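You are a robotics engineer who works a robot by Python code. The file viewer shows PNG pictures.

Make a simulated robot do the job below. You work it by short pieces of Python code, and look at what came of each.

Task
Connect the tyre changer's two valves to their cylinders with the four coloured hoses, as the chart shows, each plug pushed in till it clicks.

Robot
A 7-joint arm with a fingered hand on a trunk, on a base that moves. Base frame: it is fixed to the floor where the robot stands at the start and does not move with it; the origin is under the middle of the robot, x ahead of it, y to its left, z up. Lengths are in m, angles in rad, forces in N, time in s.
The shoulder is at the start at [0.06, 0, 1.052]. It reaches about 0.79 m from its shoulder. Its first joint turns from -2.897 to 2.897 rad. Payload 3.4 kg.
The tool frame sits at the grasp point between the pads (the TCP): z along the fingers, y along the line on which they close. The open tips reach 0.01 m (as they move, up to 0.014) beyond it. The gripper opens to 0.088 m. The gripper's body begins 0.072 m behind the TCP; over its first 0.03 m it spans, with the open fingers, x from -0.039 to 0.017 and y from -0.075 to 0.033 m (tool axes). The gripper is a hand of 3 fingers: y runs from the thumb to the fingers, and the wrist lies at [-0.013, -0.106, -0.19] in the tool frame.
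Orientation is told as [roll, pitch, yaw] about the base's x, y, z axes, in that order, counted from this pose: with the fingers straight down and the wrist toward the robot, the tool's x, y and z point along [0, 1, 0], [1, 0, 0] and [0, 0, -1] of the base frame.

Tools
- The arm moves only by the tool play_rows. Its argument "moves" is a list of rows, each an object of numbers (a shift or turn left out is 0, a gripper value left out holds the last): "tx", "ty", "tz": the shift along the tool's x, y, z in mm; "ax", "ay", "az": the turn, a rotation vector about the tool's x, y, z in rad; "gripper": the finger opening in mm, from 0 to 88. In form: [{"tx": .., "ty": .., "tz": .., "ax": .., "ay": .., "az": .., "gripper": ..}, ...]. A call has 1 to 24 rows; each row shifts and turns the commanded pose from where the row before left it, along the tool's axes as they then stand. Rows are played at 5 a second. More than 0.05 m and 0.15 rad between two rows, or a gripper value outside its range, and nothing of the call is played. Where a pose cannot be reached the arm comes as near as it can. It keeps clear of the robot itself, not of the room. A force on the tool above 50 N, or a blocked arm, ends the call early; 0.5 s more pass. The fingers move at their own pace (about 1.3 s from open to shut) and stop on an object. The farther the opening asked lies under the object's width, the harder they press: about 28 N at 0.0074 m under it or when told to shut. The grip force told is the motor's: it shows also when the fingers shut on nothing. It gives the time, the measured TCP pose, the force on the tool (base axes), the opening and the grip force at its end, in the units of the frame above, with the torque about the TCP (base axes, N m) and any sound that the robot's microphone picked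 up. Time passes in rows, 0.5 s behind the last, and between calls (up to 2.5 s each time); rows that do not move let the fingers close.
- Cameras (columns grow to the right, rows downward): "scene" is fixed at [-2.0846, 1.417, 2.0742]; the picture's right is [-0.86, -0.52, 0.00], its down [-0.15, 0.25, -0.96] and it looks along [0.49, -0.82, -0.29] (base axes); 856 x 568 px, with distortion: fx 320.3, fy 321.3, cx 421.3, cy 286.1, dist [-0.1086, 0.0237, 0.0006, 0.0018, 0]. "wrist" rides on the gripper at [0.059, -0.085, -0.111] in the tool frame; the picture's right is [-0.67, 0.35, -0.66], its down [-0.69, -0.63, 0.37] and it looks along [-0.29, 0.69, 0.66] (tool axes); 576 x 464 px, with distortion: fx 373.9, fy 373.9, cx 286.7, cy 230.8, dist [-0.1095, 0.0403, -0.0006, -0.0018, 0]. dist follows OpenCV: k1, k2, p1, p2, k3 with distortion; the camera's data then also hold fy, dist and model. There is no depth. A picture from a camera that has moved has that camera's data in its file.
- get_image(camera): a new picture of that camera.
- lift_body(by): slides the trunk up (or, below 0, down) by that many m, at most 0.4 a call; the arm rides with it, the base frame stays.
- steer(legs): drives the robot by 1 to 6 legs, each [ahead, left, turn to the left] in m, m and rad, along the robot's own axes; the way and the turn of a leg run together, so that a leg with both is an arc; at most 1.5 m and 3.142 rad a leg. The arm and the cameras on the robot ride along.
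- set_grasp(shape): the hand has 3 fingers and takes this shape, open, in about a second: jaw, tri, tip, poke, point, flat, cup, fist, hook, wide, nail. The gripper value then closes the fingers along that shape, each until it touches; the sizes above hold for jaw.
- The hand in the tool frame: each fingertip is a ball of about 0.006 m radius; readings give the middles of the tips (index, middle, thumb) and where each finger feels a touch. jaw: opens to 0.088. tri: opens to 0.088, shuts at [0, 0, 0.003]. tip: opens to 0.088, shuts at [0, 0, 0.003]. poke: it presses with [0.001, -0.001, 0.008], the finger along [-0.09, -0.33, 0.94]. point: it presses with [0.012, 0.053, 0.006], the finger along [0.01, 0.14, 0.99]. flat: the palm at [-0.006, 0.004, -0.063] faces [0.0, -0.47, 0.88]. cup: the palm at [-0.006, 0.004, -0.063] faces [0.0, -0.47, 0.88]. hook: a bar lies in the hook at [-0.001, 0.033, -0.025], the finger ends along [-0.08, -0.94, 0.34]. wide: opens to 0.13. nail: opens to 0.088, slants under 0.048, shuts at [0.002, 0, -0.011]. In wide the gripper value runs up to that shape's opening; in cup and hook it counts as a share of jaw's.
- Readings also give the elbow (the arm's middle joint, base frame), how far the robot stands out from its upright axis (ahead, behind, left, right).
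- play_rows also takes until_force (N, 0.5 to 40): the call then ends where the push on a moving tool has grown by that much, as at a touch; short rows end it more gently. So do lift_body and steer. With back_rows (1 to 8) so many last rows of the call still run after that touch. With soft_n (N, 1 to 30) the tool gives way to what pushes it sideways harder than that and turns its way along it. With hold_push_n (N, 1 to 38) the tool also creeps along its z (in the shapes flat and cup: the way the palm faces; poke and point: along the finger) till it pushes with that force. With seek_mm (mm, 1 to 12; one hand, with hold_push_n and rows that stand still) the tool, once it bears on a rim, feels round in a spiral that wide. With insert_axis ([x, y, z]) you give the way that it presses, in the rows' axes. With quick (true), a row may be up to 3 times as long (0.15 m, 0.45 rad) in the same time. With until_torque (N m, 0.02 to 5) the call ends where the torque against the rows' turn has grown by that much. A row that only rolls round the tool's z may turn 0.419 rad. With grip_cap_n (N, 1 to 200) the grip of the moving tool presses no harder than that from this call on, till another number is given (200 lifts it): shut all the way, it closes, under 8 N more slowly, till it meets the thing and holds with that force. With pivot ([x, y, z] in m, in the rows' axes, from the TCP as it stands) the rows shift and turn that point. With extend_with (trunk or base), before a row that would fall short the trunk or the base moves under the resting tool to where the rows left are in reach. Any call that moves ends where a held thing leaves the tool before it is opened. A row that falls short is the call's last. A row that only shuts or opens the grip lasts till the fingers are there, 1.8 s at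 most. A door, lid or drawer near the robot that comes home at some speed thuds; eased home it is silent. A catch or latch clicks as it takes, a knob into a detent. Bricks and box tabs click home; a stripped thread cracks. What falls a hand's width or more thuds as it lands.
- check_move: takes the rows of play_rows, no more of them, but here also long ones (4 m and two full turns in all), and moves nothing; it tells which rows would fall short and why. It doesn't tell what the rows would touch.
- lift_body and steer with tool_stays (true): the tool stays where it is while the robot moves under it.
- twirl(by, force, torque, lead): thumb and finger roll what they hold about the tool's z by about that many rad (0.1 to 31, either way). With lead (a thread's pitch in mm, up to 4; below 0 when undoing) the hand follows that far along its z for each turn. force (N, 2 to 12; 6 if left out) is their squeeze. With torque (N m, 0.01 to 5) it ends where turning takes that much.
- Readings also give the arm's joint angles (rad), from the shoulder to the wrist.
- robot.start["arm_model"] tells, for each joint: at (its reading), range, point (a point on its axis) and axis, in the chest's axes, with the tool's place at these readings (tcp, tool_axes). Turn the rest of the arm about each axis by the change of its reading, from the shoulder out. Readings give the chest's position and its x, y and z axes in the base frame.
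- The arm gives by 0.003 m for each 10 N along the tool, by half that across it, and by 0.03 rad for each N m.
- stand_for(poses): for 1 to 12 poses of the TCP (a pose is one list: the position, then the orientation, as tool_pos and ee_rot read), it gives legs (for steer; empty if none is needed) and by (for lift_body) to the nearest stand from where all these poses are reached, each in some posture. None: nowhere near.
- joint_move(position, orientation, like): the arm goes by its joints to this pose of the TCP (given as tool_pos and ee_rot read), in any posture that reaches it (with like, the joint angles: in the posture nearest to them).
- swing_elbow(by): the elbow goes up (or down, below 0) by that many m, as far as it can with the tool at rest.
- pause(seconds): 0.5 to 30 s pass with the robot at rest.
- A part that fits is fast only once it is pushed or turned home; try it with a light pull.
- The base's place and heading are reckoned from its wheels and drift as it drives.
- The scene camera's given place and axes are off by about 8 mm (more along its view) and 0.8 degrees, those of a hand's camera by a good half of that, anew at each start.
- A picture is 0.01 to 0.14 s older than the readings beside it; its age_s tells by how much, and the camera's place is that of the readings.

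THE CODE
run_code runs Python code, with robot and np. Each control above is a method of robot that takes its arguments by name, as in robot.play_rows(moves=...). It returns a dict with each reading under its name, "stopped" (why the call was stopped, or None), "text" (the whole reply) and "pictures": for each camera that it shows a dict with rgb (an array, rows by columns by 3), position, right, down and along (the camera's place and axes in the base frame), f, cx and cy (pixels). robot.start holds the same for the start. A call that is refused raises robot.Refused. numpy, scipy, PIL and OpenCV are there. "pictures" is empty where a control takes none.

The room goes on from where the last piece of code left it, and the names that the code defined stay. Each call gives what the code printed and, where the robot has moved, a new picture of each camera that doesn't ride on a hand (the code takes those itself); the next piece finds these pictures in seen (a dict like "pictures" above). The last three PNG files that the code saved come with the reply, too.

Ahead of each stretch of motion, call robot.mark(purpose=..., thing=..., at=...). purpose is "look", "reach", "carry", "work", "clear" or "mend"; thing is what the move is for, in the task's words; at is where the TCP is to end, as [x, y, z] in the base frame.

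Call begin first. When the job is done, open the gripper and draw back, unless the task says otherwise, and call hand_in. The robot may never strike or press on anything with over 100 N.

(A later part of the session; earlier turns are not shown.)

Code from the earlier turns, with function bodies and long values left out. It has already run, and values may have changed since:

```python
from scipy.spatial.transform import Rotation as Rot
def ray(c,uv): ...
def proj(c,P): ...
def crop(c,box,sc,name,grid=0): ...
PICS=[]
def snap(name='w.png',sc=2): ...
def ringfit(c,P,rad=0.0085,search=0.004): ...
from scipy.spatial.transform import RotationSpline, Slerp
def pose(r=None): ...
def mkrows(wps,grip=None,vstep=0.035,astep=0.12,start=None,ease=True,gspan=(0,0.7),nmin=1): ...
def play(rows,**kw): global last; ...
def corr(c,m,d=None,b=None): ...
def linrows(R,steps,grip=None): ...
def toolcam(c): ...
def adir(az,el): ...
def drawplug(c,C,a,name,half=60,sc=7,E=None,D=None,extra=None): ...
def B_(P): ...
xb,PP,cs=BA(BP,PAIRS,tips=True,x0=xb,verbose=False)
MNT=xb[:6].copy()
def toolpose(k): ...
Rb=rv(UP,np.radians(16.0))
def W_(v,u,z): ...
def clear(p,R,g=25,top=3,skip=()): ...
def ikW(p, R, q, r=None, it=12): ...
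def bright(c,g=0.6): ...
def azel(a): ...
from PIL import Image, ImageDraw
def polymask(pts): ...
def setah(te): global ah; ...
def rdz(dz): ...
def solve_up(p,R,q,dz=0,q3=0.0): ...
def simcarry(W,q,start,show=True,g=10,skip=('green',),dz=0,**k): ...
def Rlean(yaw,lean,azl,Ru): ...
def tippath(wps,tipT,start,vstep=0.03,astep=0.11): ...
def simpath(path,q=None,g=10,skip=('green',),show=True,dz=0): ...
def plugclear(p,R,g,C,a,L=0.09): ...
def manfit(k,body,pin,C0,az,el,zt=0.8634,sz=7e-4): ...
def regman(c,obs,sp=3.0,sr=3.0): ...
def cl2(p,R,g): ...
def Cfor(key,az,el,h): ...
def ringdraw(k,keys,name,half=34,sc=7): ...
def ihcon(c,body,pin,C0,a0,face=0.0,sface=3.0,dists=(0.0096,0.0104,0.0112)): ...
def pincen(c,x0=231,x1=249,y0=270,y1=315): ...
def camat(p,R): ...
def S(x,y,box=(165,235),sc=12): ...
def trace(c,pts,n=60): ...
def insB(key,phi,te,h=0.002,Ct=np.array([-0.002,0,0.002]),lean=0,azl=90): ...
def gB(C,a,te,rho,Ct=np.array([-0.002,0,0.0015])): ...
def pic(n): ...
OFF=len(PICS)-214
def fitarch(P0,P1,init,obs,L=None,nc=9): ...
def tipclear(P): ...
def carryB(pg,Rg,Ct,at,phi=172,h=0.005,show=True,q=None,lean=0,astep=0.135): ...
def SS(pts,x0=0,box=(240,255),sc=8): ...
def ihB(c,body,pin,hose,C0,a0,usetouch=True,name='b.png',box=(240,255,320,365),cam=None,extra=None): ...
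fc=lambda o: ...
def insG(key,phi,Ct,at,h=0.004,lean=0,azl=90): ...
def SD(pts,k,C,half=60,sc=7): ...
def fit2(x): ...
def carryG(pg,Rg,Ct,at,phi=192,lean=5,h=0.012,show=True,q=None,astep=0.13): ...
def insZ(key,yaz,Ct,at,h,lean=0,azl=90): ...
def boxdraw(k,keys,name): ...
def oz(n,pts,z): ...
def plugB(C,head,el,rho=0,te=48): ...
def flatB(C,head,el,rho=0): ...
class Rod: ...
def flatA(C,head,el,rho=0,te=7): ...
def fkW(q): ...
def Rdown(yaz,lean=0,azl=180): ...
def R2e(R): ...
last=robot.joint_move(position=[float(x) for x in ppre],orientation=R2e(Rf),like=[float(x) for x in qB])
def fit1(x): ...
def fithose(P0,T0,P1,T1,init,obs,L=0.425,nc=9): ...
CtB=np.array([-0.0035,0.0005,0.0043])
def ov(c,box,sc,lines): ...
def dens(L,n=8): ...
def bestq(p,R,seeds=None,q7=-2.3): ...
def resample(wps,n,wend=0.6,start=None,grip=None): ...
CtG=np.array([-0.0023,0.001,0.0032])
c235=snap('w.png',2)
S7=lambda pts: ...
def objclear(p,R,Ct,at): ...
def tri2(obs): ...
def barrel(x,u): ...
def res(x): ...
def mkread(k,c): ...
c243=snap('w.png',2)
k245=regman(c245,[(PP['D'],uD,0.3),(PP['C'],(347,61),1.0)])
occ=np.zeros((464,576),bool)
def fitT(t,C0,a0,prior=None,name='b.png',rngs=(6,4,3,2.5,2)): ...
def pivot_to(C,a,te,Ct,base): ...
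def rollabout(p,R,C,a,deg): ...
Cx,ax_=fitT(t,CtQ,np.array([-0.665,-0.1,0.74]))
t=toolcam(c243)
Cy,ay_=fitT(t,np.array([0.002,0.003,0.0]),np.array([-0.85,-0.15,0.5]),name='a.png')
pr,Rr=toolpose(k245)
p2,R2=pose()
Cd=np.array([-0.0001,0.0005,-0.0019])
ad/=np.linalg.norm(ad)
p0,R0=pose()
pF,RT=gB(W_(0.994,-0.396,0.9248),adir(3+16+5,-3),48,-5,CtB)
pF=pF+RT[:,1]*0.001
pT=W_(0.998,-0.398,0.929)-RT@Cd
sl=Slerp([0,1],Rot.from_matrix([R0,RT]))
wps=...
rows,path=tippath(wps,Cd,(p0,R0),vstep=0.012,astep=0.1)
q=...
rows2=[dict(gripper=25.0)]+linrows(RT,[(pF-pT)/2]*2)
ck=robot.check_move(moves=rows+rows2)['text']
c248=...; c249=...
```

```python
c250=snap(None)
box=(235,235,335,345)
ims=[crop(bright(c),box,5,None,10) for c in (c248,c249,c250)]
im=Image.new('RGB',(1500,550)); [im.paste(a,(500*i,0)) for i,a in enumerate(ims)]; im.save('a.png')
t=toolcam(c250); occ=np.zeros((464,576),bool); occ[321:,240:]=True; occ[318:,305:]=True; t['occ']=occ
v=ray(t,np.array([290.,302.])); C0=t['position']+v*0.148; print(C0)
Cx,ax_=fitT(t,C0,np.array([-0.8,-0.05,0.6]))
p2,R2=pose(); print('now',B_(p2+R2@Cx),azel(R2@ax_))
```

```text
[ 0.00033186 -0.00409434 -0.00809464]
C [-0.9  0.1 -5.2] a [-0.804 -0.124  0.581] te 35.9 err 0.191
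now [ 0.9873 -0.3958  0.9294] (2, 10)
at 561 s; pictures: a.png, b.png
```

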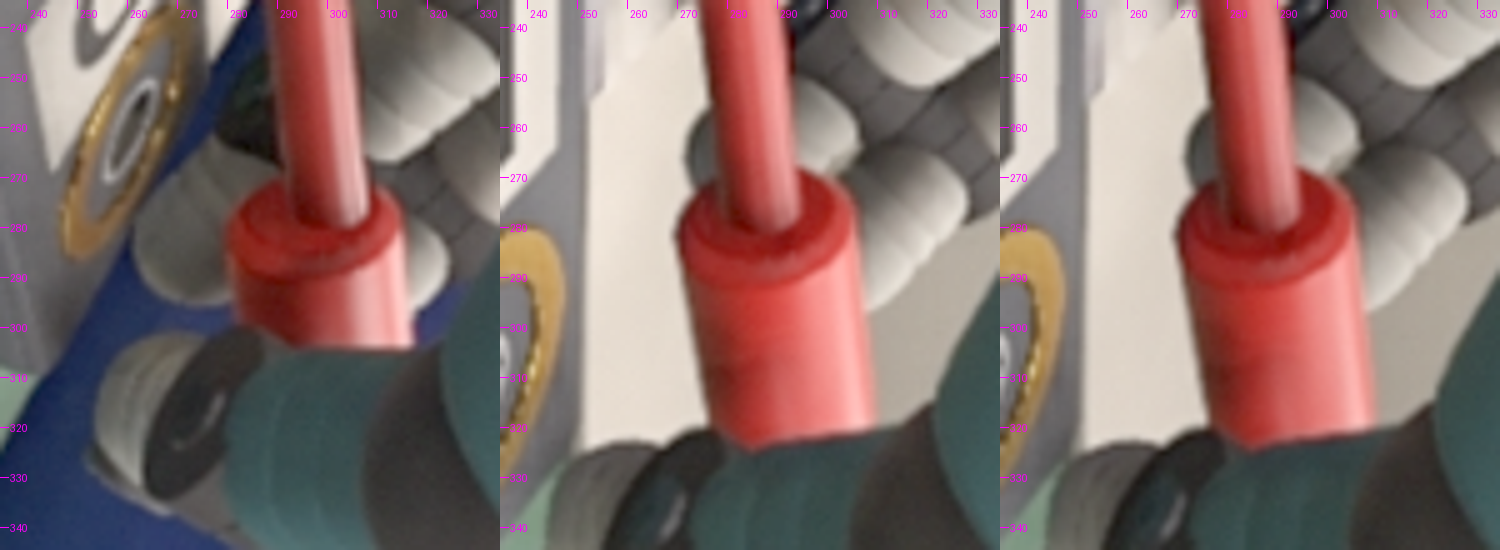

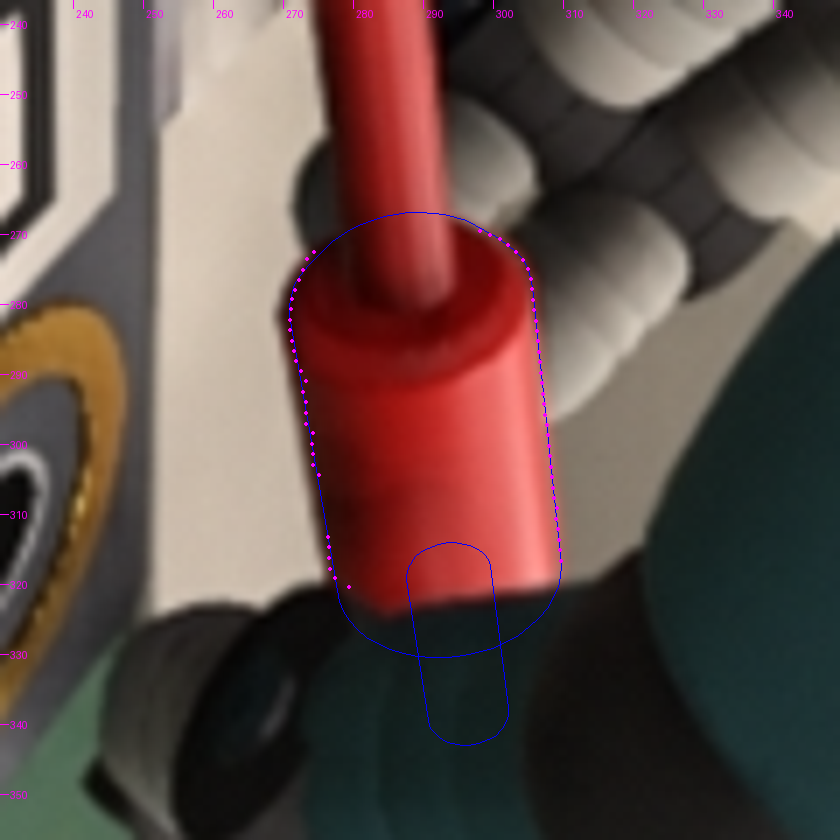

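```python
k0=corr(c250,MNT,np.zeros(6)); uD,rr,sc_=ringfit(k0,PP['D']); print(uD,rr,sc_); print(proj(k0,PP['C']),proj(k0,PP['B']))
k250=regman(c250,[(PP['D'],uD,0.4),(PP['C'],(352.5,166.5),1.0),(PP['B'],(386,122),1.5)])
av=dict(c250); av['rgb']=((c250['rgb'].astype(float)+c249['rgb'])/2).astype(np.uint8)
crop(bright(av),(255,215,325,335),9,'a.png',10)
# colour profile across the plug
for y in (285,295,305,315): print(y,[tuple(int(v) for v in av['rgb'][y,x]) for x in range(267,278)])
for y in (285,295,305,315): print(y,[tuple(int(v) for v in av['rgb'][y,x]) for x in range(303,313)])
```

```text
[228.3192397  314.55380183] 8.99166516309205 9.08881565828606
[349.67553209 167.05211018] [385.3696664  123.44817844]
d [ 0.8 -2.5 -0.1 -1.2 -0.3  0.7] res [ 0.1  0.2 -0.8 -1.   0.5  0.5] tool-read [-0.9 -2.1  0. ]
285 [(204, 189, 170), (207, 191, 173), (194, 174, 160), (108, 79, 69), (58, 11, 6), (76, 10, 9), (91, 12, 12), (101, 13, 12), (107, 15, 13), (108, 14, 11), (105, 12, 9)]
295 [(204, 187, 171), (204, 188, 172), (205, 190, 173), (206, 191, 174), (176, 158, 144), (101, 77, 65), (64, 29, 20), (70, 24, 16), (76, 19, 14), (81, 18, 13), (88, 17, 13)]
305 [(208, 192, 175), (208, 191, 174), (206, 189, 173), (205, 189, 172), (206, 190, 173), (203, 186, 171), (154, 135, 122), (86, 61, 50), (56, 23, 15), (57, 18, 12), (61, 15, 10)]
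315 [(207, 191, 175), (208, 191, 175), (205, 189, 172), (203, 188, 171), (204, 188, 172), (202, 187, 170), (203, 189, 172), (198, 182, 167), (137, 118, 106), (75, 49, 39), (56, 20, 13)]
285 [(233, 90, 84), (245, 106, 100), (232, 109, 100), (197, 108, 99), (143, 96, 87), (126, 107, 97), (134, 124, 113), (141, 131, 120), (147, 138, 127), (157, 147, 136)]
295 [(252, 138, 132), (252, 134, 127), (242, 118, 111), (228, 113, 104), (223, 139, 128), (207, 162, 150), (199, 178, 165), (200, 187, 175), (189, 178, 164), (162, 152, 137)]
305 [(248, 132, 126), (252, 143, 137), (252, 141, 135), (245, 123, 116), (227, 109, 101), (204, 113, 103), (163, 112, 100), (140, 116, 103), (133, 120, 106), (134, 122, 108)]
315 [(240, 118, 113), (248, 134, 129), (252, 148, 142), (254, 150, 144), (249, 134, 128), (226, 115, 107), (198, 112, 102), (161, 113, 101), (141, 119, 105), (135, 122, 108)]
at 561 s; pictures: a.png
```

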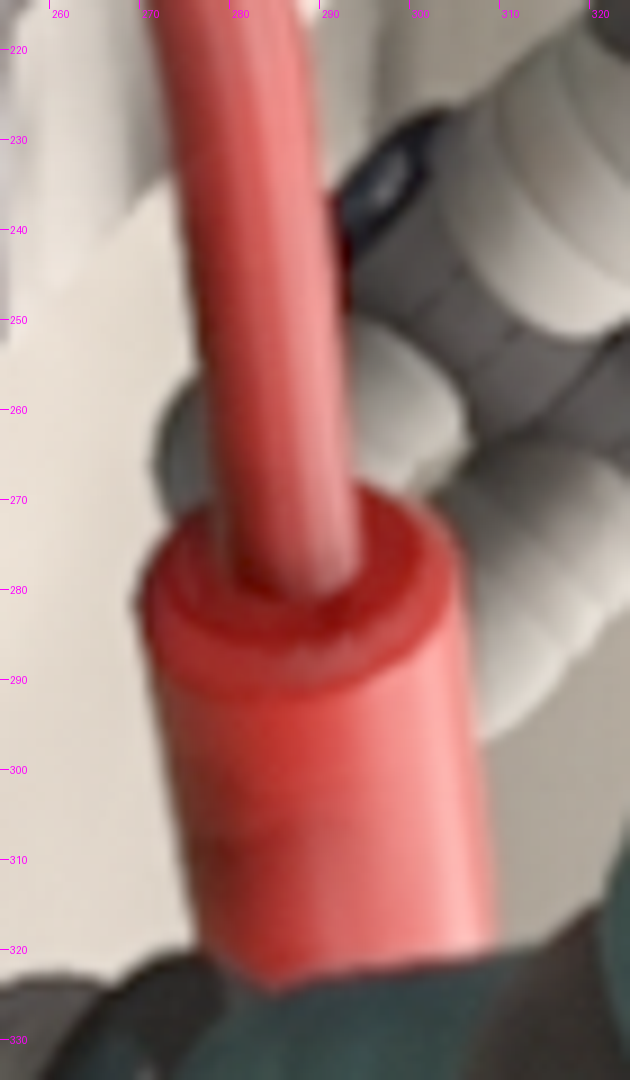

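```python
S9=lambda pts:SS(pts,0,(255,215),9)
body=[(269.9,285),(271.8,295),(273.4,305),(275.2,315),(306.6,285),(307.6,295),(308.6,305),(309.5,315)]+S9([(152,555),(180,524),(365,482),(415,502),(450,535)])
hose=S9([(177,190),(190,280),(203,370),(215,470),(325,190),(350,370),(358,470)])
c250x=dict(c250); c250x['r']=dict(c250['r']); c250x['r']['touch']=[None]*3
Cx,ax_=ihB(c250,body,[],hose,np.array([0.0,-0.003,-0.008]),np.array([-0.8,-0.12,0.58]),usetouch=False,box=(250,215,330,345))
pr,Rr=toolpose(k250); Cw=pr+Rr@Cx; aw=Rr@ax_; print(B_(Cw),azel(aw))
b=B_(Cw); ab=aw@Rb
print('axis to barrel axis',((b[2]-0.8973)*ab[0]-(b[0]-0.947)*ab[2])/np.hypot(ab[0],ab[2]))
Ck,ak=ihB(c235,SS([(262,380),(300,450),(345,520),(470,265),(530,400),(585,520),(420,222),(380,217)],0,(223,243),7),[],[],CtG,np.array([-0.92,0,0.39]),usetouch=False,name=None)
```

```text
C [ 1.9 -4.3 -9.9] a [-0.785 -0.066  0.616] te 38.1 z0 -8.4 tip [-17.1  -5.9   5. ] res [-0.1  0.5  0.2] rms 0.29 sd [0.5 0.7 0.7 4.6 2.3]
[ 0.9818 -0.4029  0.9311] (5, 7)
axis to barrel axis 0.028996713810491893
C [-2.   0.8  1.8] a [-0.913  0.008  0.409] te 24.1 z0 0.9 tip [-24.1   1.   11.7] res [ 0.2  0.2 -0.1] rms 0.55 sd [0.6 0.9 1.1 2.6 1.9]
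at 561 s; pictures: b.png
```

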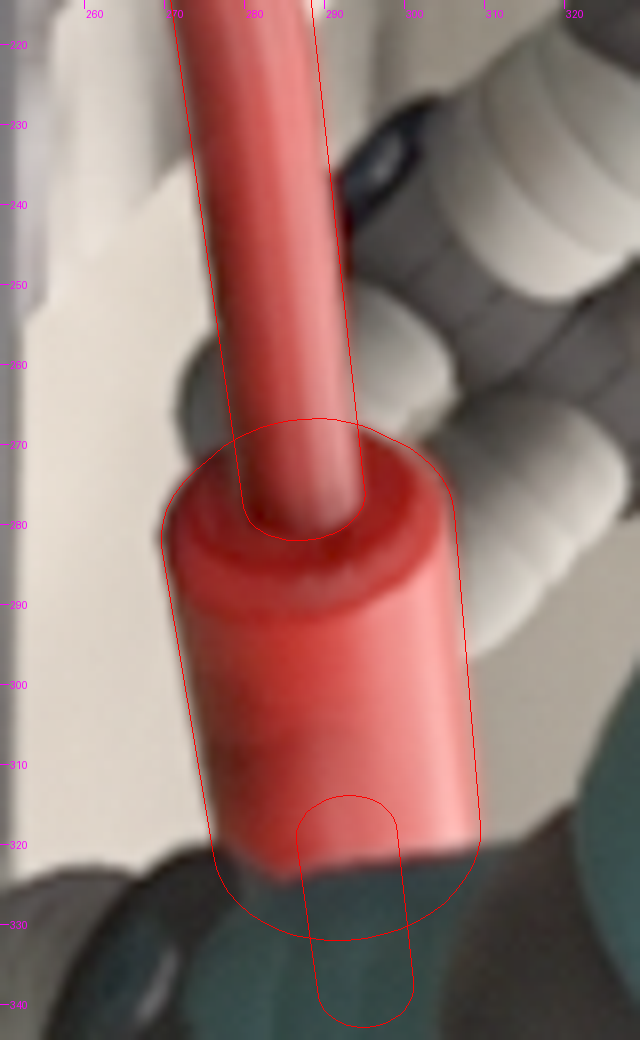

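```python
azw,elw=[np.degrees(np.arctan2(aw[1],aw[0])),np.degrees(np.arcsin(aw[2]))]
res_=[]
for psi in (-5,0,5):
  for te in (44,48):
    for rho in (-16,-12,-8,-4):
      for dy in (0.0005,-0.002):
        Ct=CtB.copy(); Ct[1]=dy
        p,R=gB(Cw,adir(azw+psi,elw),te,rho,Ct); cl=fc(clear(p,R,20,3)); res_.append((cl[0][0],psi,te,rho,dy,cl))
for r_ in sorted(res_,key=lambda r:-r[0])[:14]:
    _,psi,te,rho,dy,cl=r_; Ct=CtB.copy(); Ct[1]=dy; p,R=gB(Cw,adir(azw+psi,elw),te,rho,Ct); b=bestq(p,R,q7=-2.7)
    print(r_[1:],fc(clear(p,R,9,1)),(float(b[0][0]),b[0][1].tolist()) if b else None)
```

```text
(0, 44, -8, -0.002, [(2.1, 'blkD', 'thumb'), (2.4, 'barrel', 'index'), (12.4, 'tray', 'cam')]) [(2.8, 'barrel', 'index')] (0.5, [1.06, 1.29, 1.2, 1.1, -0.23, 0.87, -2.51])
(-5, 44, -8, -0.002, [(2.0, 'blkD', 'thumb'), (3.4, 'barrel', 'index'), (20.6, 'blkC', 'index')]) [(3.8, 'barrel', 'index')] (0.26, [0.94, 1.04, 0.8, 1.2, 0.35, 0.75, -2.74])
(-5, 48, -8, -0.002, [(1.8, 'barrel', 'index'), (1.8, 'blkD', 'thumb'), (15.4, 'tray', 'cam')]) [(2.1, 'barrel', 'index')] (0.47, [1.13, 1.26, 1.2, 1.26, -0.19, 0.68, -2.53])
(0, 44, -4, -0.002, [(1.6, 'blkD', 'thumb'), (4.4, 'barrel', 'index'), (4.8, 'tray', 'cam')]) [(4.7, 'barrel', 'index')] (0.24, [0.92, 1.13, 0.8, 1.04, 0.35, 0.94, -2.77])
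(5, 44, -8, 0.0005, [(1.6, 'blkD', 'thumb'), (2.0, 'barrel', 'index'), (5.2, 'tray', 'cam')]) [(2.6, 'barrel', 'index')] (0.42, [1.0, 1.32, 1.2, 0.96, -0.22, 1.01, -2.59])
(-5, 44, -12, 0.0005, [(1.5, 'barrel', 'index'), (1.6, 'blkD', 'thumb'), (22.3, 'blkC', 'index')]) [(1.9, 'barrel', 'index')] (0.28, [0.94, 1.01, 0.8, 1.24, 0.29, 0.7, -2.72])
(5, 44, -8, -0.002, [(1.5, 'barrel', 'index'), (2.6, 'blkD', 'thumb'), (5.8, 'tray', 'cam')]) [(2.2, 'barrel', 'index')] (0.42, [1.01, 1.32, 1.2, 0.98, -0.22, 1.0, -2.58])
(-5, 44, -4, -0.002, [(1.4, 'blkD', 'thumb'), (5.5, 'barrel', 'index'), (14.8, 'tray', 'cam')]) [(5.4, 'blkD', 'thumb')] (0.55, [1.09, 1.28, 1.2, 1.16, -0.18, 0.79, -2.46])
(-5, 48, -4, -0.002, [(1.3, 'blkD', 'thumb'), (4.1, 'barrel', 'index'), (9.8, 'tray', 'cam')]) [(4.3, 'barrel', 'index')] (0.44, [1.13, 1.29, 1.2, 1.21, -0.12, 0.73, -2.57])
(-5, 44, -12, -0.002, [(1.0, 'barrel', 'index'), (2.7, 'blkD', 'thumb'), (19.8, 'blkC', 'index')]) [(1.4, 'barrel', 'index')] (0.28, [0.94, 1.0, 0.8, 1.24, 0.3, 0.69, -2.72])
(0, 44, -8, 0.0005, [(0.9, 'blkD', 'thumb'), (2.8, 'barrel', 'index'), (11.1, 'tray', 'cam')]) [(3.2, 'barrel', 'index')] (0.49, [1.06, 1.29, 1.2, 1.09, -0.23, 0.87, -2.51])
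(0, 48, -8, 0.0005, [(0.8, 'blkD', 'thumb'), (1.2, 'barrel', 'index'), (2.5, 'tray', 'cam')]) [(1.7, 'barrel', 'index')] (0.39, [1.09, 1.3, 1.2, 1.14, -0.17, 0.82, -2.61])
(0, 48, -8, -0.002, [(0.8, 'barrel', 'index'), (2.0, 'blkD', 'thumb'), (4.3, 'tray', 'cam')]) [(1.3, 'barrel', 'index')] (0.39, [1.1, 1.29, 1.2, 1.15, -0.17, 0.81, -2.61])
(-5, 44, -8, 0.0005, [(0.6, 'blkD', 'thumb'), (3.7, 'barrel', 'index'), (20.2, 'tray', 'cam')]) [(4.1, 'barrel', 'index')] (0.58, [1.09, 1.26, 1.2, 1.19, -0.25, 0.75, -2.42])
at 561 s; pictures: none, as the robot has not moved
```

```python
Cx2=Cx+0.0013*np.array([-0.37,0.56,0.74]); Cw=pr+Rr@Cx2
Ct=np.array([-0.0035,-0.0025,0.0043])
pG,RG=gB(Cw,adir(azw-3,elw),46.5,-6,Ct); print(fc(clear(pG,RG,21,4)))
toRead=mkread(k250,c250)
pe,Re=toRead(pG,RG)
rows=mkrows([(pe,Re)],grip=21,vstep=0.006,astep=0.05)
q=simpath(mkrows.path,g=21,skip=())
ck=robot.check_move(moves=rows)['text']; print(ck[:80])
if ck.startswith('every row'):
    robot.mark(purpose='mend',thing='red hose plug (steeper grip)',at=[float(x) for x in pe])
    play(rows,until_force=3)
    c251=snap(None); t=toolcam(c251)
    drawplug(bright(t),Ct,RG.T@aw,'a.png')
    print((pose()[0]-pe)@Rb*1e3,Rot.from_matrix(Re.T@pose()[1]).as_rotvec())
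```

```text
[(2.4, 'blkD', 'thumb'), (3.0, 'barrel', 'index'), (10.8, 'tray', 'cam'), (20.3, 'blkC', 'index')]
[ 0.9892 -0.396   0.9256] [ 0.66  1.14  0.44  0.78  0.57  1.14 -2.74] 0.0 0.0 dq 0.06 [(5.1, 'barrel', 'index'), (5.5, 'blkD', 'thumb')]
[ 0.9869 -0.3963  0.9265] [ 0.7   1.1   0.46  0.88  0.59  1.07 -2.79] 0.0 0.0 dq 0.1 [(4.6, 'barrel', 'index'), (4.7, 'blkD', 'thumb')]
[ 0.9842 -0.3967  0.9276] [ 0.74  1.05  0.49  0.99  0.62  1.   -2.84] 0.0 0.0 dq 0.1 [(3.9, 'blkD', 'thumb'), (4.0, 'barrel', 'index')]
[ 0.9815 -0.3971  0.9287] [ 0.77  1.02  0.52  1.08  0.65  0.93 -2.9 ] 0.0 0.0 dq 0.09 [(3.6, 'barrel', 'index'), (3.8, 'blkD', 'thumb')]
[ 0.9792 -0.3974  0.9296] [ 0.81  1.    0.54  1.15  0.68  0.88 -2.95] 0.0 0.0 dq 0.07 [(3.3, 'barrel', 'index'), (3.5, 'blkD', 'thumb')]
[ 0.978  -0.3976  0.9301] [ 0.83  0.99  0.56  1.18  0.7   0.85 -2.97] 0.0 0.0 dq 0.03 [(3.2, 'barrel', 'index'), (3.7, 'blkD', 'thumb')]
every row is in reach
fingertips at the last pose, as now bent (base frame): [[1
stopped None
time_s 563.0
tool_pos [1.0478, -0.1141, 0.9299]
ee_rot [-0.94, 0.103, 1.877]
contact_force [-0.4, -0.4, 0.1]
moment [0.02, 0.02, 0.03]
finger_gap 0.0196
grasp_force 0.0
fingertips [[0.0051, 0.0167, 0.0043], [-0.0087, 0.0158, 0.0041], [0.0001, -0.0184, 0.0038]]
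joint angles [0.829, 0.988, 0.557, 1.178, 0.695, 0.859, -2.969]
elbow [0.6446, -0.2372, 1.1763]
   joints allow a turn about the tool's z of: [1.222, -1.92]
   robot x, y, heading: [0.3829, -0.1507, 0.276]
   chest position: [0.3792, -0.1477, 1.0537]
[-2.20935716 -0.86631877 -0.19769717] [-0.00054825  0.00436987 -0.00067648]
at 563 s; pictures: scene, a.png
```

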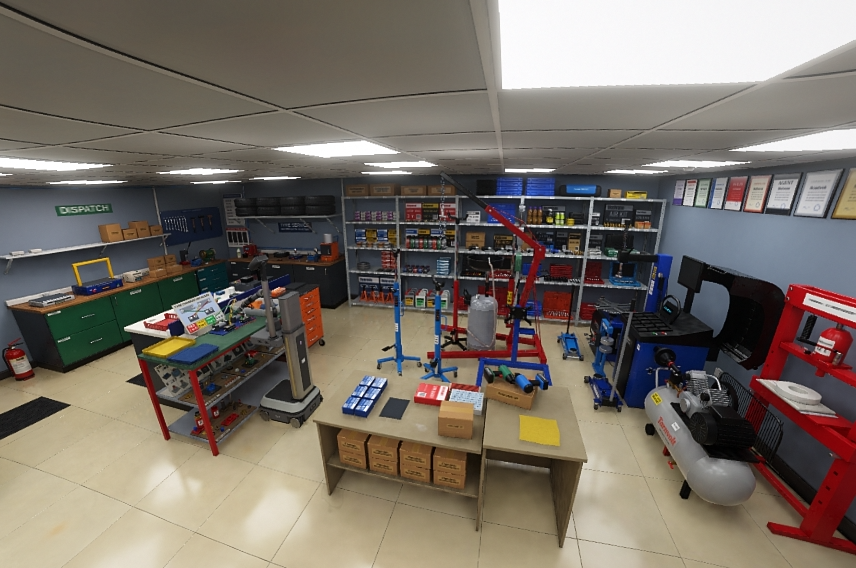

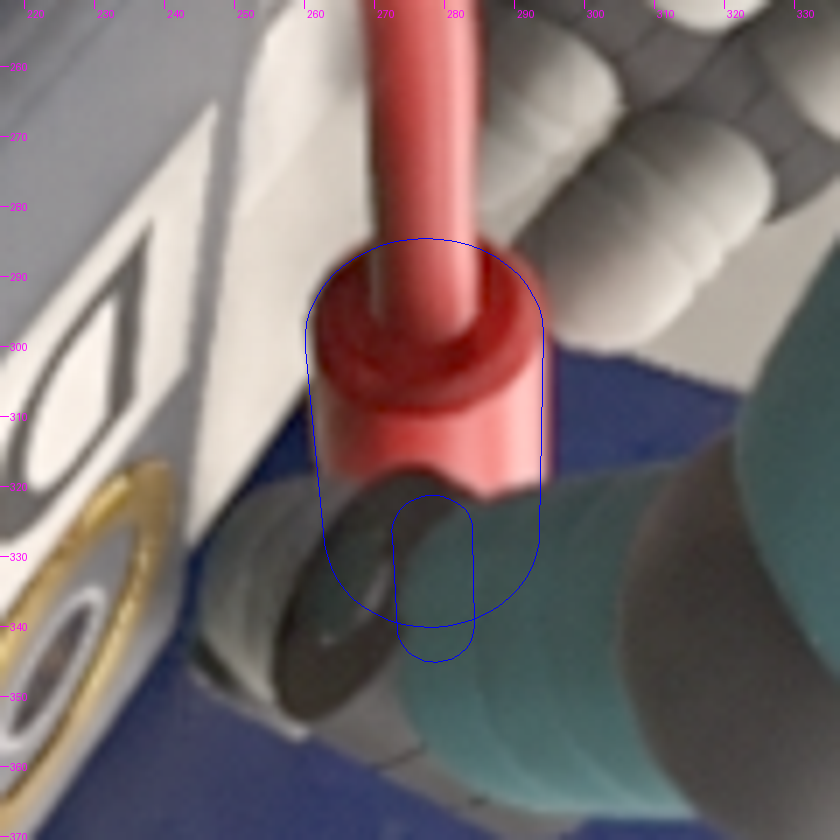

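```python
c252=snap(None)
av=dict(c252); av['rgb']=((c251['rgb'].astype(float)+c252['rgb'])/2).astype(np.uint8)
box=(240,245,320,345)
ims=[crop(bright(c),box,5,None,10) for c in (av,pic(189),pic(190),pic(165),pic(166),pic(157),pic(158),pic(216))]
im=Image.new('RGB',(1600,1000)); [im.paste(a,(400*(i%4),500*(i//4))) for i,a in enumerate(ims)]; im.save('a.png')
for y in (298,304,312,316): print(y,[tuple(int(v) for v in av['rgb'][y,x]) for x in range(258,266)],[tuple(int(v) for v in av['rgb'][y,x]) for x in range(292,299)])
```

```text
298 [(218, 202, 186), (213, 199, 184), (151, 137, 125), (71, 53, 46), (34, 7, 5), (41, 7, 7), (42, 5, 5), (43, 4, 3)] [(175, 49, 45), (174, 59, 56), (145, 54, 53), (108, 50, 50), (117, 84, 81), (134, 109, 104), (147, 124, 116)]
304 [(216, 201, 184), (215, 201, 185), (189, 176, 162), (110, 94, 83), (57, 33, 26), (42, 10, 5), (42, 4, 2), (48, 5, 4)] [(255, 152, 147), (250, 146, 143), (182, 101, 105), (86, 40, 53), (31, 15, 37), (23, 22, 49), (19, 24, 50)]
312 [(1, 3, 16), (4, 6, 21), (7, 5, 16), (31, 21, 26), (70, 50, 47), (64, 38, 31), (53, 23, 17), (49, 16, 12)] [(255, 168, 162), (245, 151, 148), (179, 102, 105), (83, 37, 52), (30, 13, 37), (22, 21, 48), (19, 23, 51)]
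316 [(5, 9, 26), (5, 9, 25), (6, 8, 22), (19, 15, 23), (51, 37, 38), (67, 40, 36), (65, 29, 23), (62, 20, 16)] [(255, 167, 162), (245, 153, 151), (178, 102, 108), (82, 38, 54), (29, 15, 40), (21, 22, 51), (19, 24, 54)]
at 563 s; pictures: a.png
```

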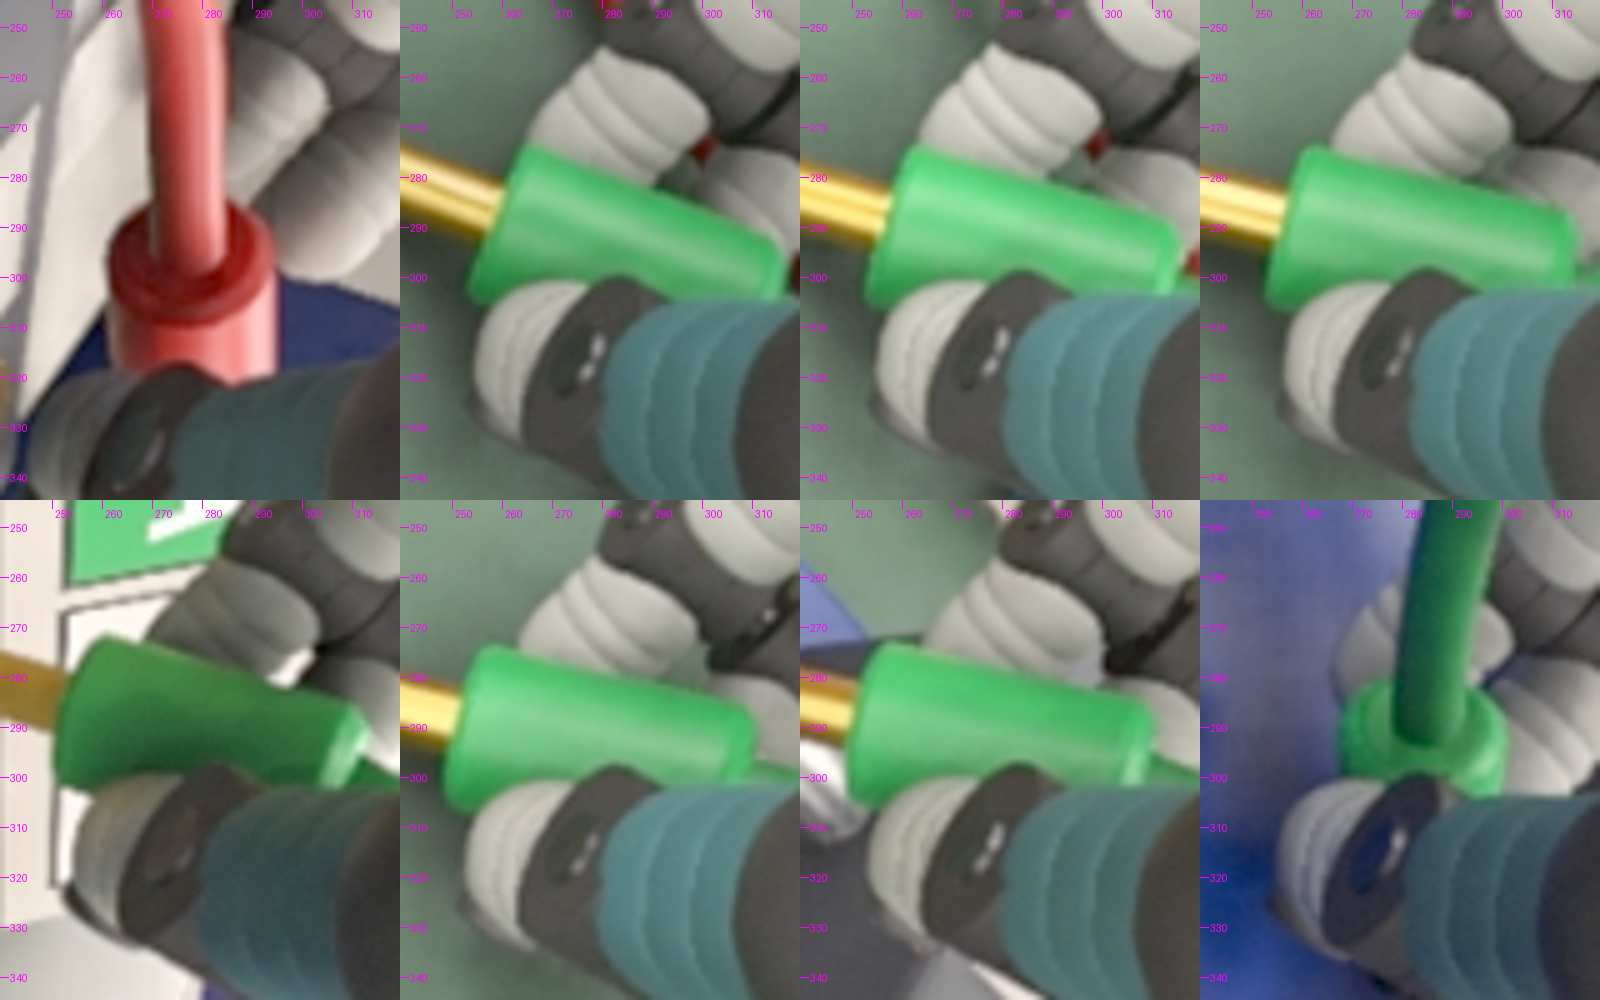

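```python
body=[(260.4,298),(260.7,304),(261.3,312),(261.6,316),(294.6,298),(294.6,304),(294.5,312),(294.5,316),(265.5,287),(288.5,286.5)]
hose=SS([(362,20),(368,150),(372,240),(487,20),(482,150),(478,240)],0,(216,250),7)
Cx,ax_=ihB(c252,body,[],hose,Ct,RG.T@aw,usetouch=False,name=None)
if abs(Cx[2]-0.0043)<0.003 and abs(Cx[0]+0.0035)<0.002:
    robot.mark(purpose='mend',thing='red hose plug (steeper grip)',at=[float(x) for x in pose()[0]])
    play([dict(gripper=0.0)],grip_cap_n=22)
    c253=snap(None)
    crop(bright(c253),(240,235,320,355),8,'a.png',10)
```

```text
C [-2.2 -3.8  2. ] a [-0.692  0.049  0.72 ] te 46.1 z0 -0.2 tip [-18.9  -2.6  19.4] res [ 1.1  0.1 -0.6] rms 0.49 sd [0.6 0.8 0.9 5.6 2.4]
stopped None
time_s 564.2
tool_pos [1.0479, -0.1143, 0.9297]
ee_rot [-0.94, 0.103, 1.877]
contact_force [0.4, 0.5, 0.2]
moment [0.0, -0.03, 0.0]
finger_gap 0.0067
grasp_force 22.1
fingertips [[0.0044, 0.008, 0.0033], [-0.0098, 0.0082, 0.0028], [0.0, -0.0097, 0.0015]]
joint angles [0.829, 0.988, 0.557, 1.176, 0.695, 0.86, -2.967]
elbow [0.6446, -0.2372, 1.1763]
   mean force: [0.1, -0.13, 0.09]
   touch: [[0.003, 0.0067, 0.0027], [-0.0081, 0.0057, 0.0052], [0.0001, -0.0074, 0.0027]]
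   joints allow a turn about the tool's z of: [1.222, -1.92]
   robot x, y, heading: [0.3829, -0.1507, 0.276]
   chest position: [0.3792, -0.1477, 1.0537]
at 564 s; pictures: scene, a.png
```

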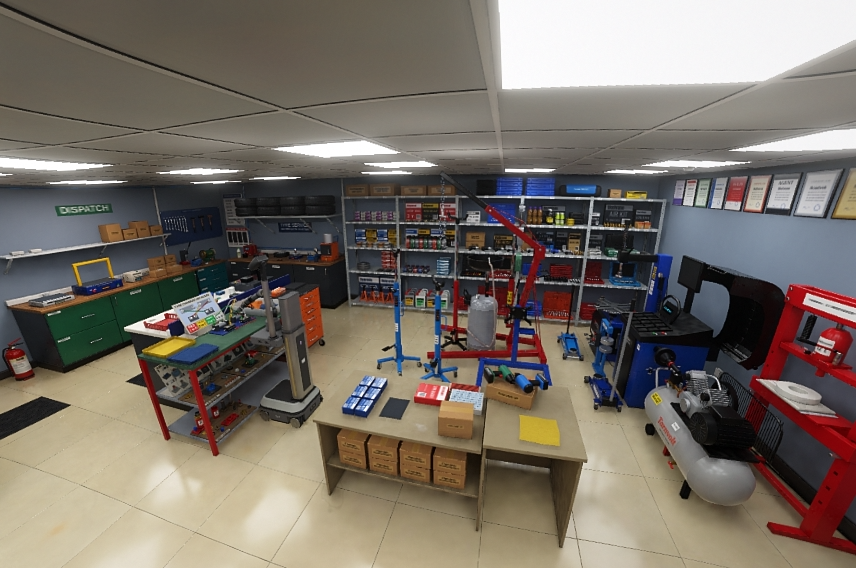

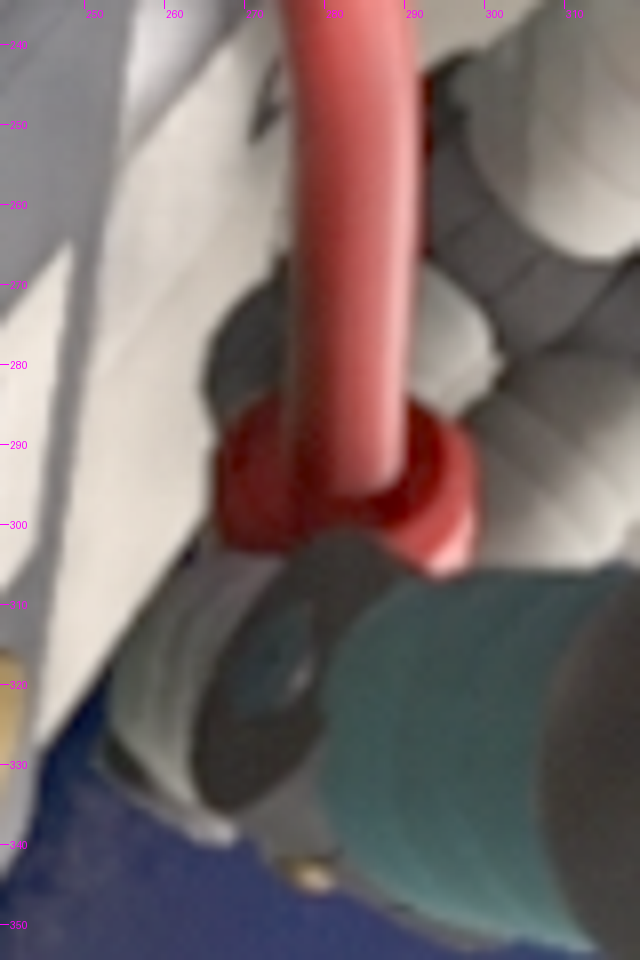

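```python
S8=lambda pts:SS(pts,0,(240,235),8)
body=S8([(214,490),(218,450),(240,415),(272,395),(420,400),(455,428),(477,470),(478,520),(476,555)])
pin=S8([(285,876),(310,892),(333,886)])
hose=S8([(292,120),(292,220),(286,340),(424,120),(421,220),(410,340)])
Ct1,at1=ihB(c253,body,pin,hose,np.array([-0.0035,0.0,0.004]),np.array([-0.67,-0.05,0.74]),box=(240,235,320,355))
p0,R0=pose(); print(B_(p0+R0@Ct1),azel(R0@at1))
for phi in (250,258,264,270):
    for h in (0.012,-0.0125):
        p,R=insG('D',phi,Ct1,at1,h); b=bestq(p,R,q7=-0.7); print(phi,h,fc(clear(p,R,9,2)),(float(b[0][0]),b[0][1].tolist()) if b else None)
```

```text
C [-4.8 -0.2  4.3] a [-0.679 -0.036  0.733] te 47.2 z0 -0.9 tip [-21.2  -1.1  22. ] res [ 2.3 -0.3  1.8] rms 0.94 sd [0.3 0.4 0.5 0.4 0.3]
[ 0.9821 -0.3986  0.9311] (0, 7)
250 0.012 [(27.6, 'blkD', 'middle'), (39.0, 'barrel', 'middle')] (1.16, [0.59, 0.84, 0.0, 1.19, 1.16, 0.83, -0.71])
250 -0.0125 [(3.1, 'blkD', 'middle'), (14.9, 'barrel', 'thumb')] (1.17, [0.59, 0.88, 0.0, 1.21, 1.21, 0.81, -0.78])
258 0.012 [(27.6, 'blkD', 'middle'), (38.9, 'barrel', 'middle')] (0.97, [0.99, 1.09, 0.8, 1.0, 0.28, 0.8, -0.4])
258 -0.0125 [(3.1, 'blkD', 'middle'), (15.2, 'barrel', 'thumb')] (0.98, [0.61, 0.99, 0.0, 1.01, 1.12, 0.97, -0.75])
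264 0.012 [(27.6, 'blkD', 'middle'), (38.8, 'barrel', 'middle')] (0.77, [0.61, 1.06, 0.0, 0.81, 1.04, 1.13, -0.67])
264 -0.0125 [(3.1, 'blkD', 'middle'), (15.5, 'barrel', 'thumb')] (0.79, [0.61, 1.09, 0.0, 0.82, 1.06, 1.1, -0.72])
270 0.012 [(27.6, 'blkD', 'middle'), (38.7, 'barrel', 'middle')] (0.45, [0.37, 1.4, -1.2, 0.49, 2.13, 1.54, -0.6])
270 -0.0125 [(3.1, 'blkD', 'middle'), (15.8, 'barrel', 'thumb')] (0.49, [0.42, 1.34, -0.8, 0.52, 1.76, 1.44, -0.68])
at 564 s; pictures: b.png
```

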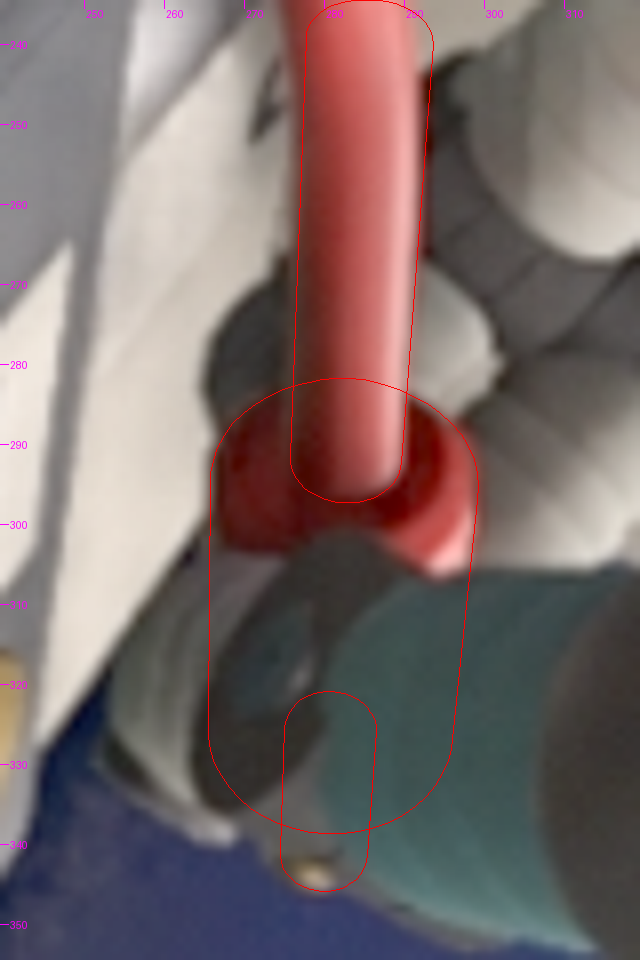

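```python
pD,RD=insG('D',260,Ct1,at1,0.013)
sl=Slerp([0,1],Rot.from_matrix([R0,RD])); print(np.degrees(Rot.from_matrix(R0.T@RD).magnitude()))
Cs=[W_(0.980,-0.400,0.944),W_(0.966,-0.422,0.966),W_(0.957,-0.436,0.970)]
wps=[(C,sl(s).as_matrix()) for C,s in zip(Cs,(0.03,0.35,0.75))]+[(pD+RD@Ct1,RD)]
rows,path=tippath(wps,Ct1,(p0,R0),vstep=0.02,astep=0.13); print(len(rows))
q=np.array(last['joint angles'])
for p,R in path:
    q,e,er,P=ikW(p,R,q,it=15); print(B_(p+R@Ct1),azel(R@at1),q.round(2),round(e*1e3,1),fc(clear(p,R,9,1)),objclear(p,R,Ct1,at1))
print(robot.check_move(moves=rows)['text'][:200])
```

```text
132.82595241165623
20
[ 0.9807 -0.3995  0.9408] (-2, 6) [ 0.83  0.96  0.55  1.19  0.71  0.87 -2.91] 0.0 [(11.9, 'blkD', 'thumb')] (11.9, 'barrel', -0.037)
[ 0.9784 -0.4018  0.9484] (-5, 2) [ 0.83  0.94  0.54  1.19  0.73  0.88 -2.81] 0.0 [(16.3, 'blkD', 'thumb')] (21.6, 'barrel', -0.037)
[ 0.9757 -0.4054  0.9542] (-9, -2) [ 0.82  0.92  0.52  1.18  0.75  0.89 -2.68] 0.0 [(19.9, 'blkD', 'thumb')] (26.4, 'blkD', 0)
[ 0.9731 -0.4096  0.9586] (-13, -6) [ 0.82  0.91  0.5   1.17  0.77  0.91 -2.56] 0.0 [(23.0, 'blkD', 'thumb')] (27.2, 'blkD', 0.0116)
[ 0.9707 -0.4139  0.9619] (-17, -11) [ 0.81  0.91  0.48  1.15  0.79  0.92 -2.44] 0.0 [(25.7, 'blkD', 'thumb')] (27.5, 'blkD', 0.0116)
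[ 0.9684 -0.4179  0.9642] (-20, -16) [ 0.81  0.91  0.45  1.13  0.8   0.93 -2.31] 0.0 [(27.8, 'blkD', 'thumb')] (27.9, 'blkD', 0.0116)
[ 0.9665 -0.4212  0.9657] (-23, -21) [ 0.8   0.91  0.43  1.12  0.82  0.94 -2.19] 0.0 [(29.2, 'blkD', 'thumb')] (28.2, 'blkD', 0.0116)
[ 0.9648 -0.4238  0.9667] (-26, -26) [ 0.79  0.91  0.41  1.1   0.84  0.94 -2.07] 0.0 [(30.3, 'blkD', 'thumb')] (28.1, 'blkD', 0.0242)
[ 0.9632 -0.4262  0.9675] (-29, -31) [ 0.78  0.91  0.39  1.09  0.85  0.95 -1.94] 0.0 [(31.4, 'blkD', 'thumb')] (26.3, 'blkD', 0.0242)
[ 0.9616 -0.4286  0.9683] (-32, -37) [ 0.78  0.91  0.37  1.07  0.86  0.95 -1.82] 0.0 [(32.5, 'blkD', 'thumb')] (24.7, 'blkD', 0.0242)
[ 0.9602 -0.4307  0.9689] (-34, -42) [ 0.77  0.91  0.34  1.06  0.87  0.96 -1.69] 0.0 [(33.6, 'blkD', 'thumb')] (23.5, 'blkD', 0.0242)
[ 0.9589 -0.4326  0.9694] (-37, -48) [ 0.76  0.92  0.32  1.05  0.88  0.96 -1.57] 0.0 [(34.6, 'blkD', 'thumb')] (22.3, 'blkD', 0.0242)
[ 0.9579 -0.4342  0.9698] (-39, -53) [ 0.75  0.92  0.3   1.03  0.89  0.97 -1.44] 0.0 [(35.7, 'blkD', 'thumb')] (21.1, 'blkD', 0.0242)
[ 0.9572 -0.4354  0.97  ] (-41, -59) [ 0.74  0.93  0.28  1.02  0.9   0.97 -1.32] 0.0 [(36.6, 'blkD', 'thumb')] (20.0, 'blkD', 0.0242)
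[ 0.9569 -0.4362  0.97  ] (-44, -65) [ 0.73  0.94  0.25  1.    0.91  0.98 -1.19] 0.0 [(37.4, 'blkD', 'thumb')] (18.9, 'blkD', 0.0242)
[ 0.957  -0.437   0.9693] (-46, -71) [ 0.72  0.95  0.23  0.99  0.91  0.98 -1.06] 0.0 [(37.7, 'blkD', 'thumb')] (17.3, 'blkD', 0.0242)
[ 0.9573 -0.4377  0.9681] (-48, -77) [ 0.71  0.96  0.21  0.97  0.92  0.98 -0.94] 0.0 [(35.5, 'blkD', 'middle')] (15.4, 'blkD', 0.0242)
[ 0.9579 -0.4383  0.9664] (-50, -82) [ 0.7   0.97  0.18  0.96  0.92  0.99 -0.81] 0.0 [(32.7, 'blkD', 'middle')] (13.3, 'blkD', 0.0242)
[ 0.9586 -0.4387  0.9648] (-52, -87) [ 0.69  0.98  0.17  0.95  0.93  0.99 -0.7 ] 0.0 [(30.0, 'blkD', 'middle')] (11.4, 'blkD', 0.0242)
[ 0.959  -0.4389  0.9639] (-190, -90) [ 0.69  0.98  0.16  0.94  0.93  0.99 -0.65] 0.0 [(28.6, 'blkD', 'middle')] (10.5, 'blkD', 0.0242)
every row is in reach
fingertips at the last pose, as now bent (base frame): [[1.051, -0.15, 0.972], [1.052, -0.16, 0.962], [1.033, -0.156, 0.969]]
at 564 s; pictures: scene
```

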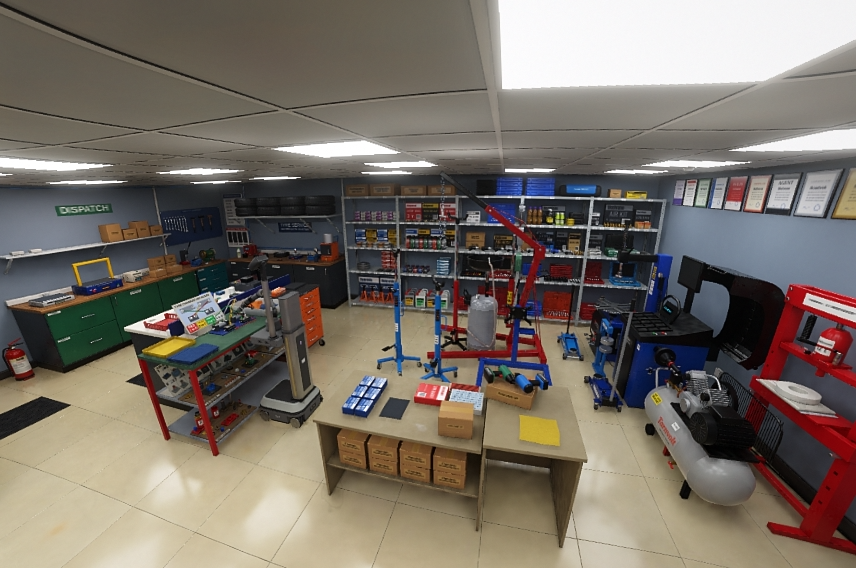

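```python
robot.mark(purpose='carry',thing='red hose plug to port D',at=[float(x) for x in pD])
play(rows)
c254=snap('w.png',2); crop(bright(c254),(240,255,320,385),8,'a.png',10)
s=robot.get_image(camera='scene')['pictures']['scene']; u=proj(s,PP['p3']).astype(int); crop(s,(u[0]-50,u[1]-35,u[0]+50,u[1]+35),10,'s.png',10)
```

```text
stopped None
time_s 568.5
tool_pos [1.043, -0.1567, 0.9711]
ee_rot [0.748, -0.04, 0.104]
contact_force [-0.5, -0.1, -0.8]
moment [0.0, -0.02, 0.0]
finger_gap 0.0064
grasp_force 22.3
fingertips [[0.005, 0.007, 0.0032], [-0.0076, 0.01, 0.0031], [-0.0009, -0.0104, 0.0023]]
joint angles [0.693, 0.988, 0.175, 0.934, 0.916, 0.988, -0.644]
elbow [0.6517, -0.2197, 1.1669]
   touch: [[0.0036, 0.0054, 0.0023], [-0.0064, 0.0074, 0.0053], [-0.0006, -0.0069, 0.0016]]
   joints allow a turn about the tool's z of: [1.222, -0.524]
   robot x, y, heading: [0.3829, -0.1507, 0.276]
   chest position: [0.3793, -0.1478, 1.0537]
at 569 s; pictures: scene, w.png, a.png, s.png
```

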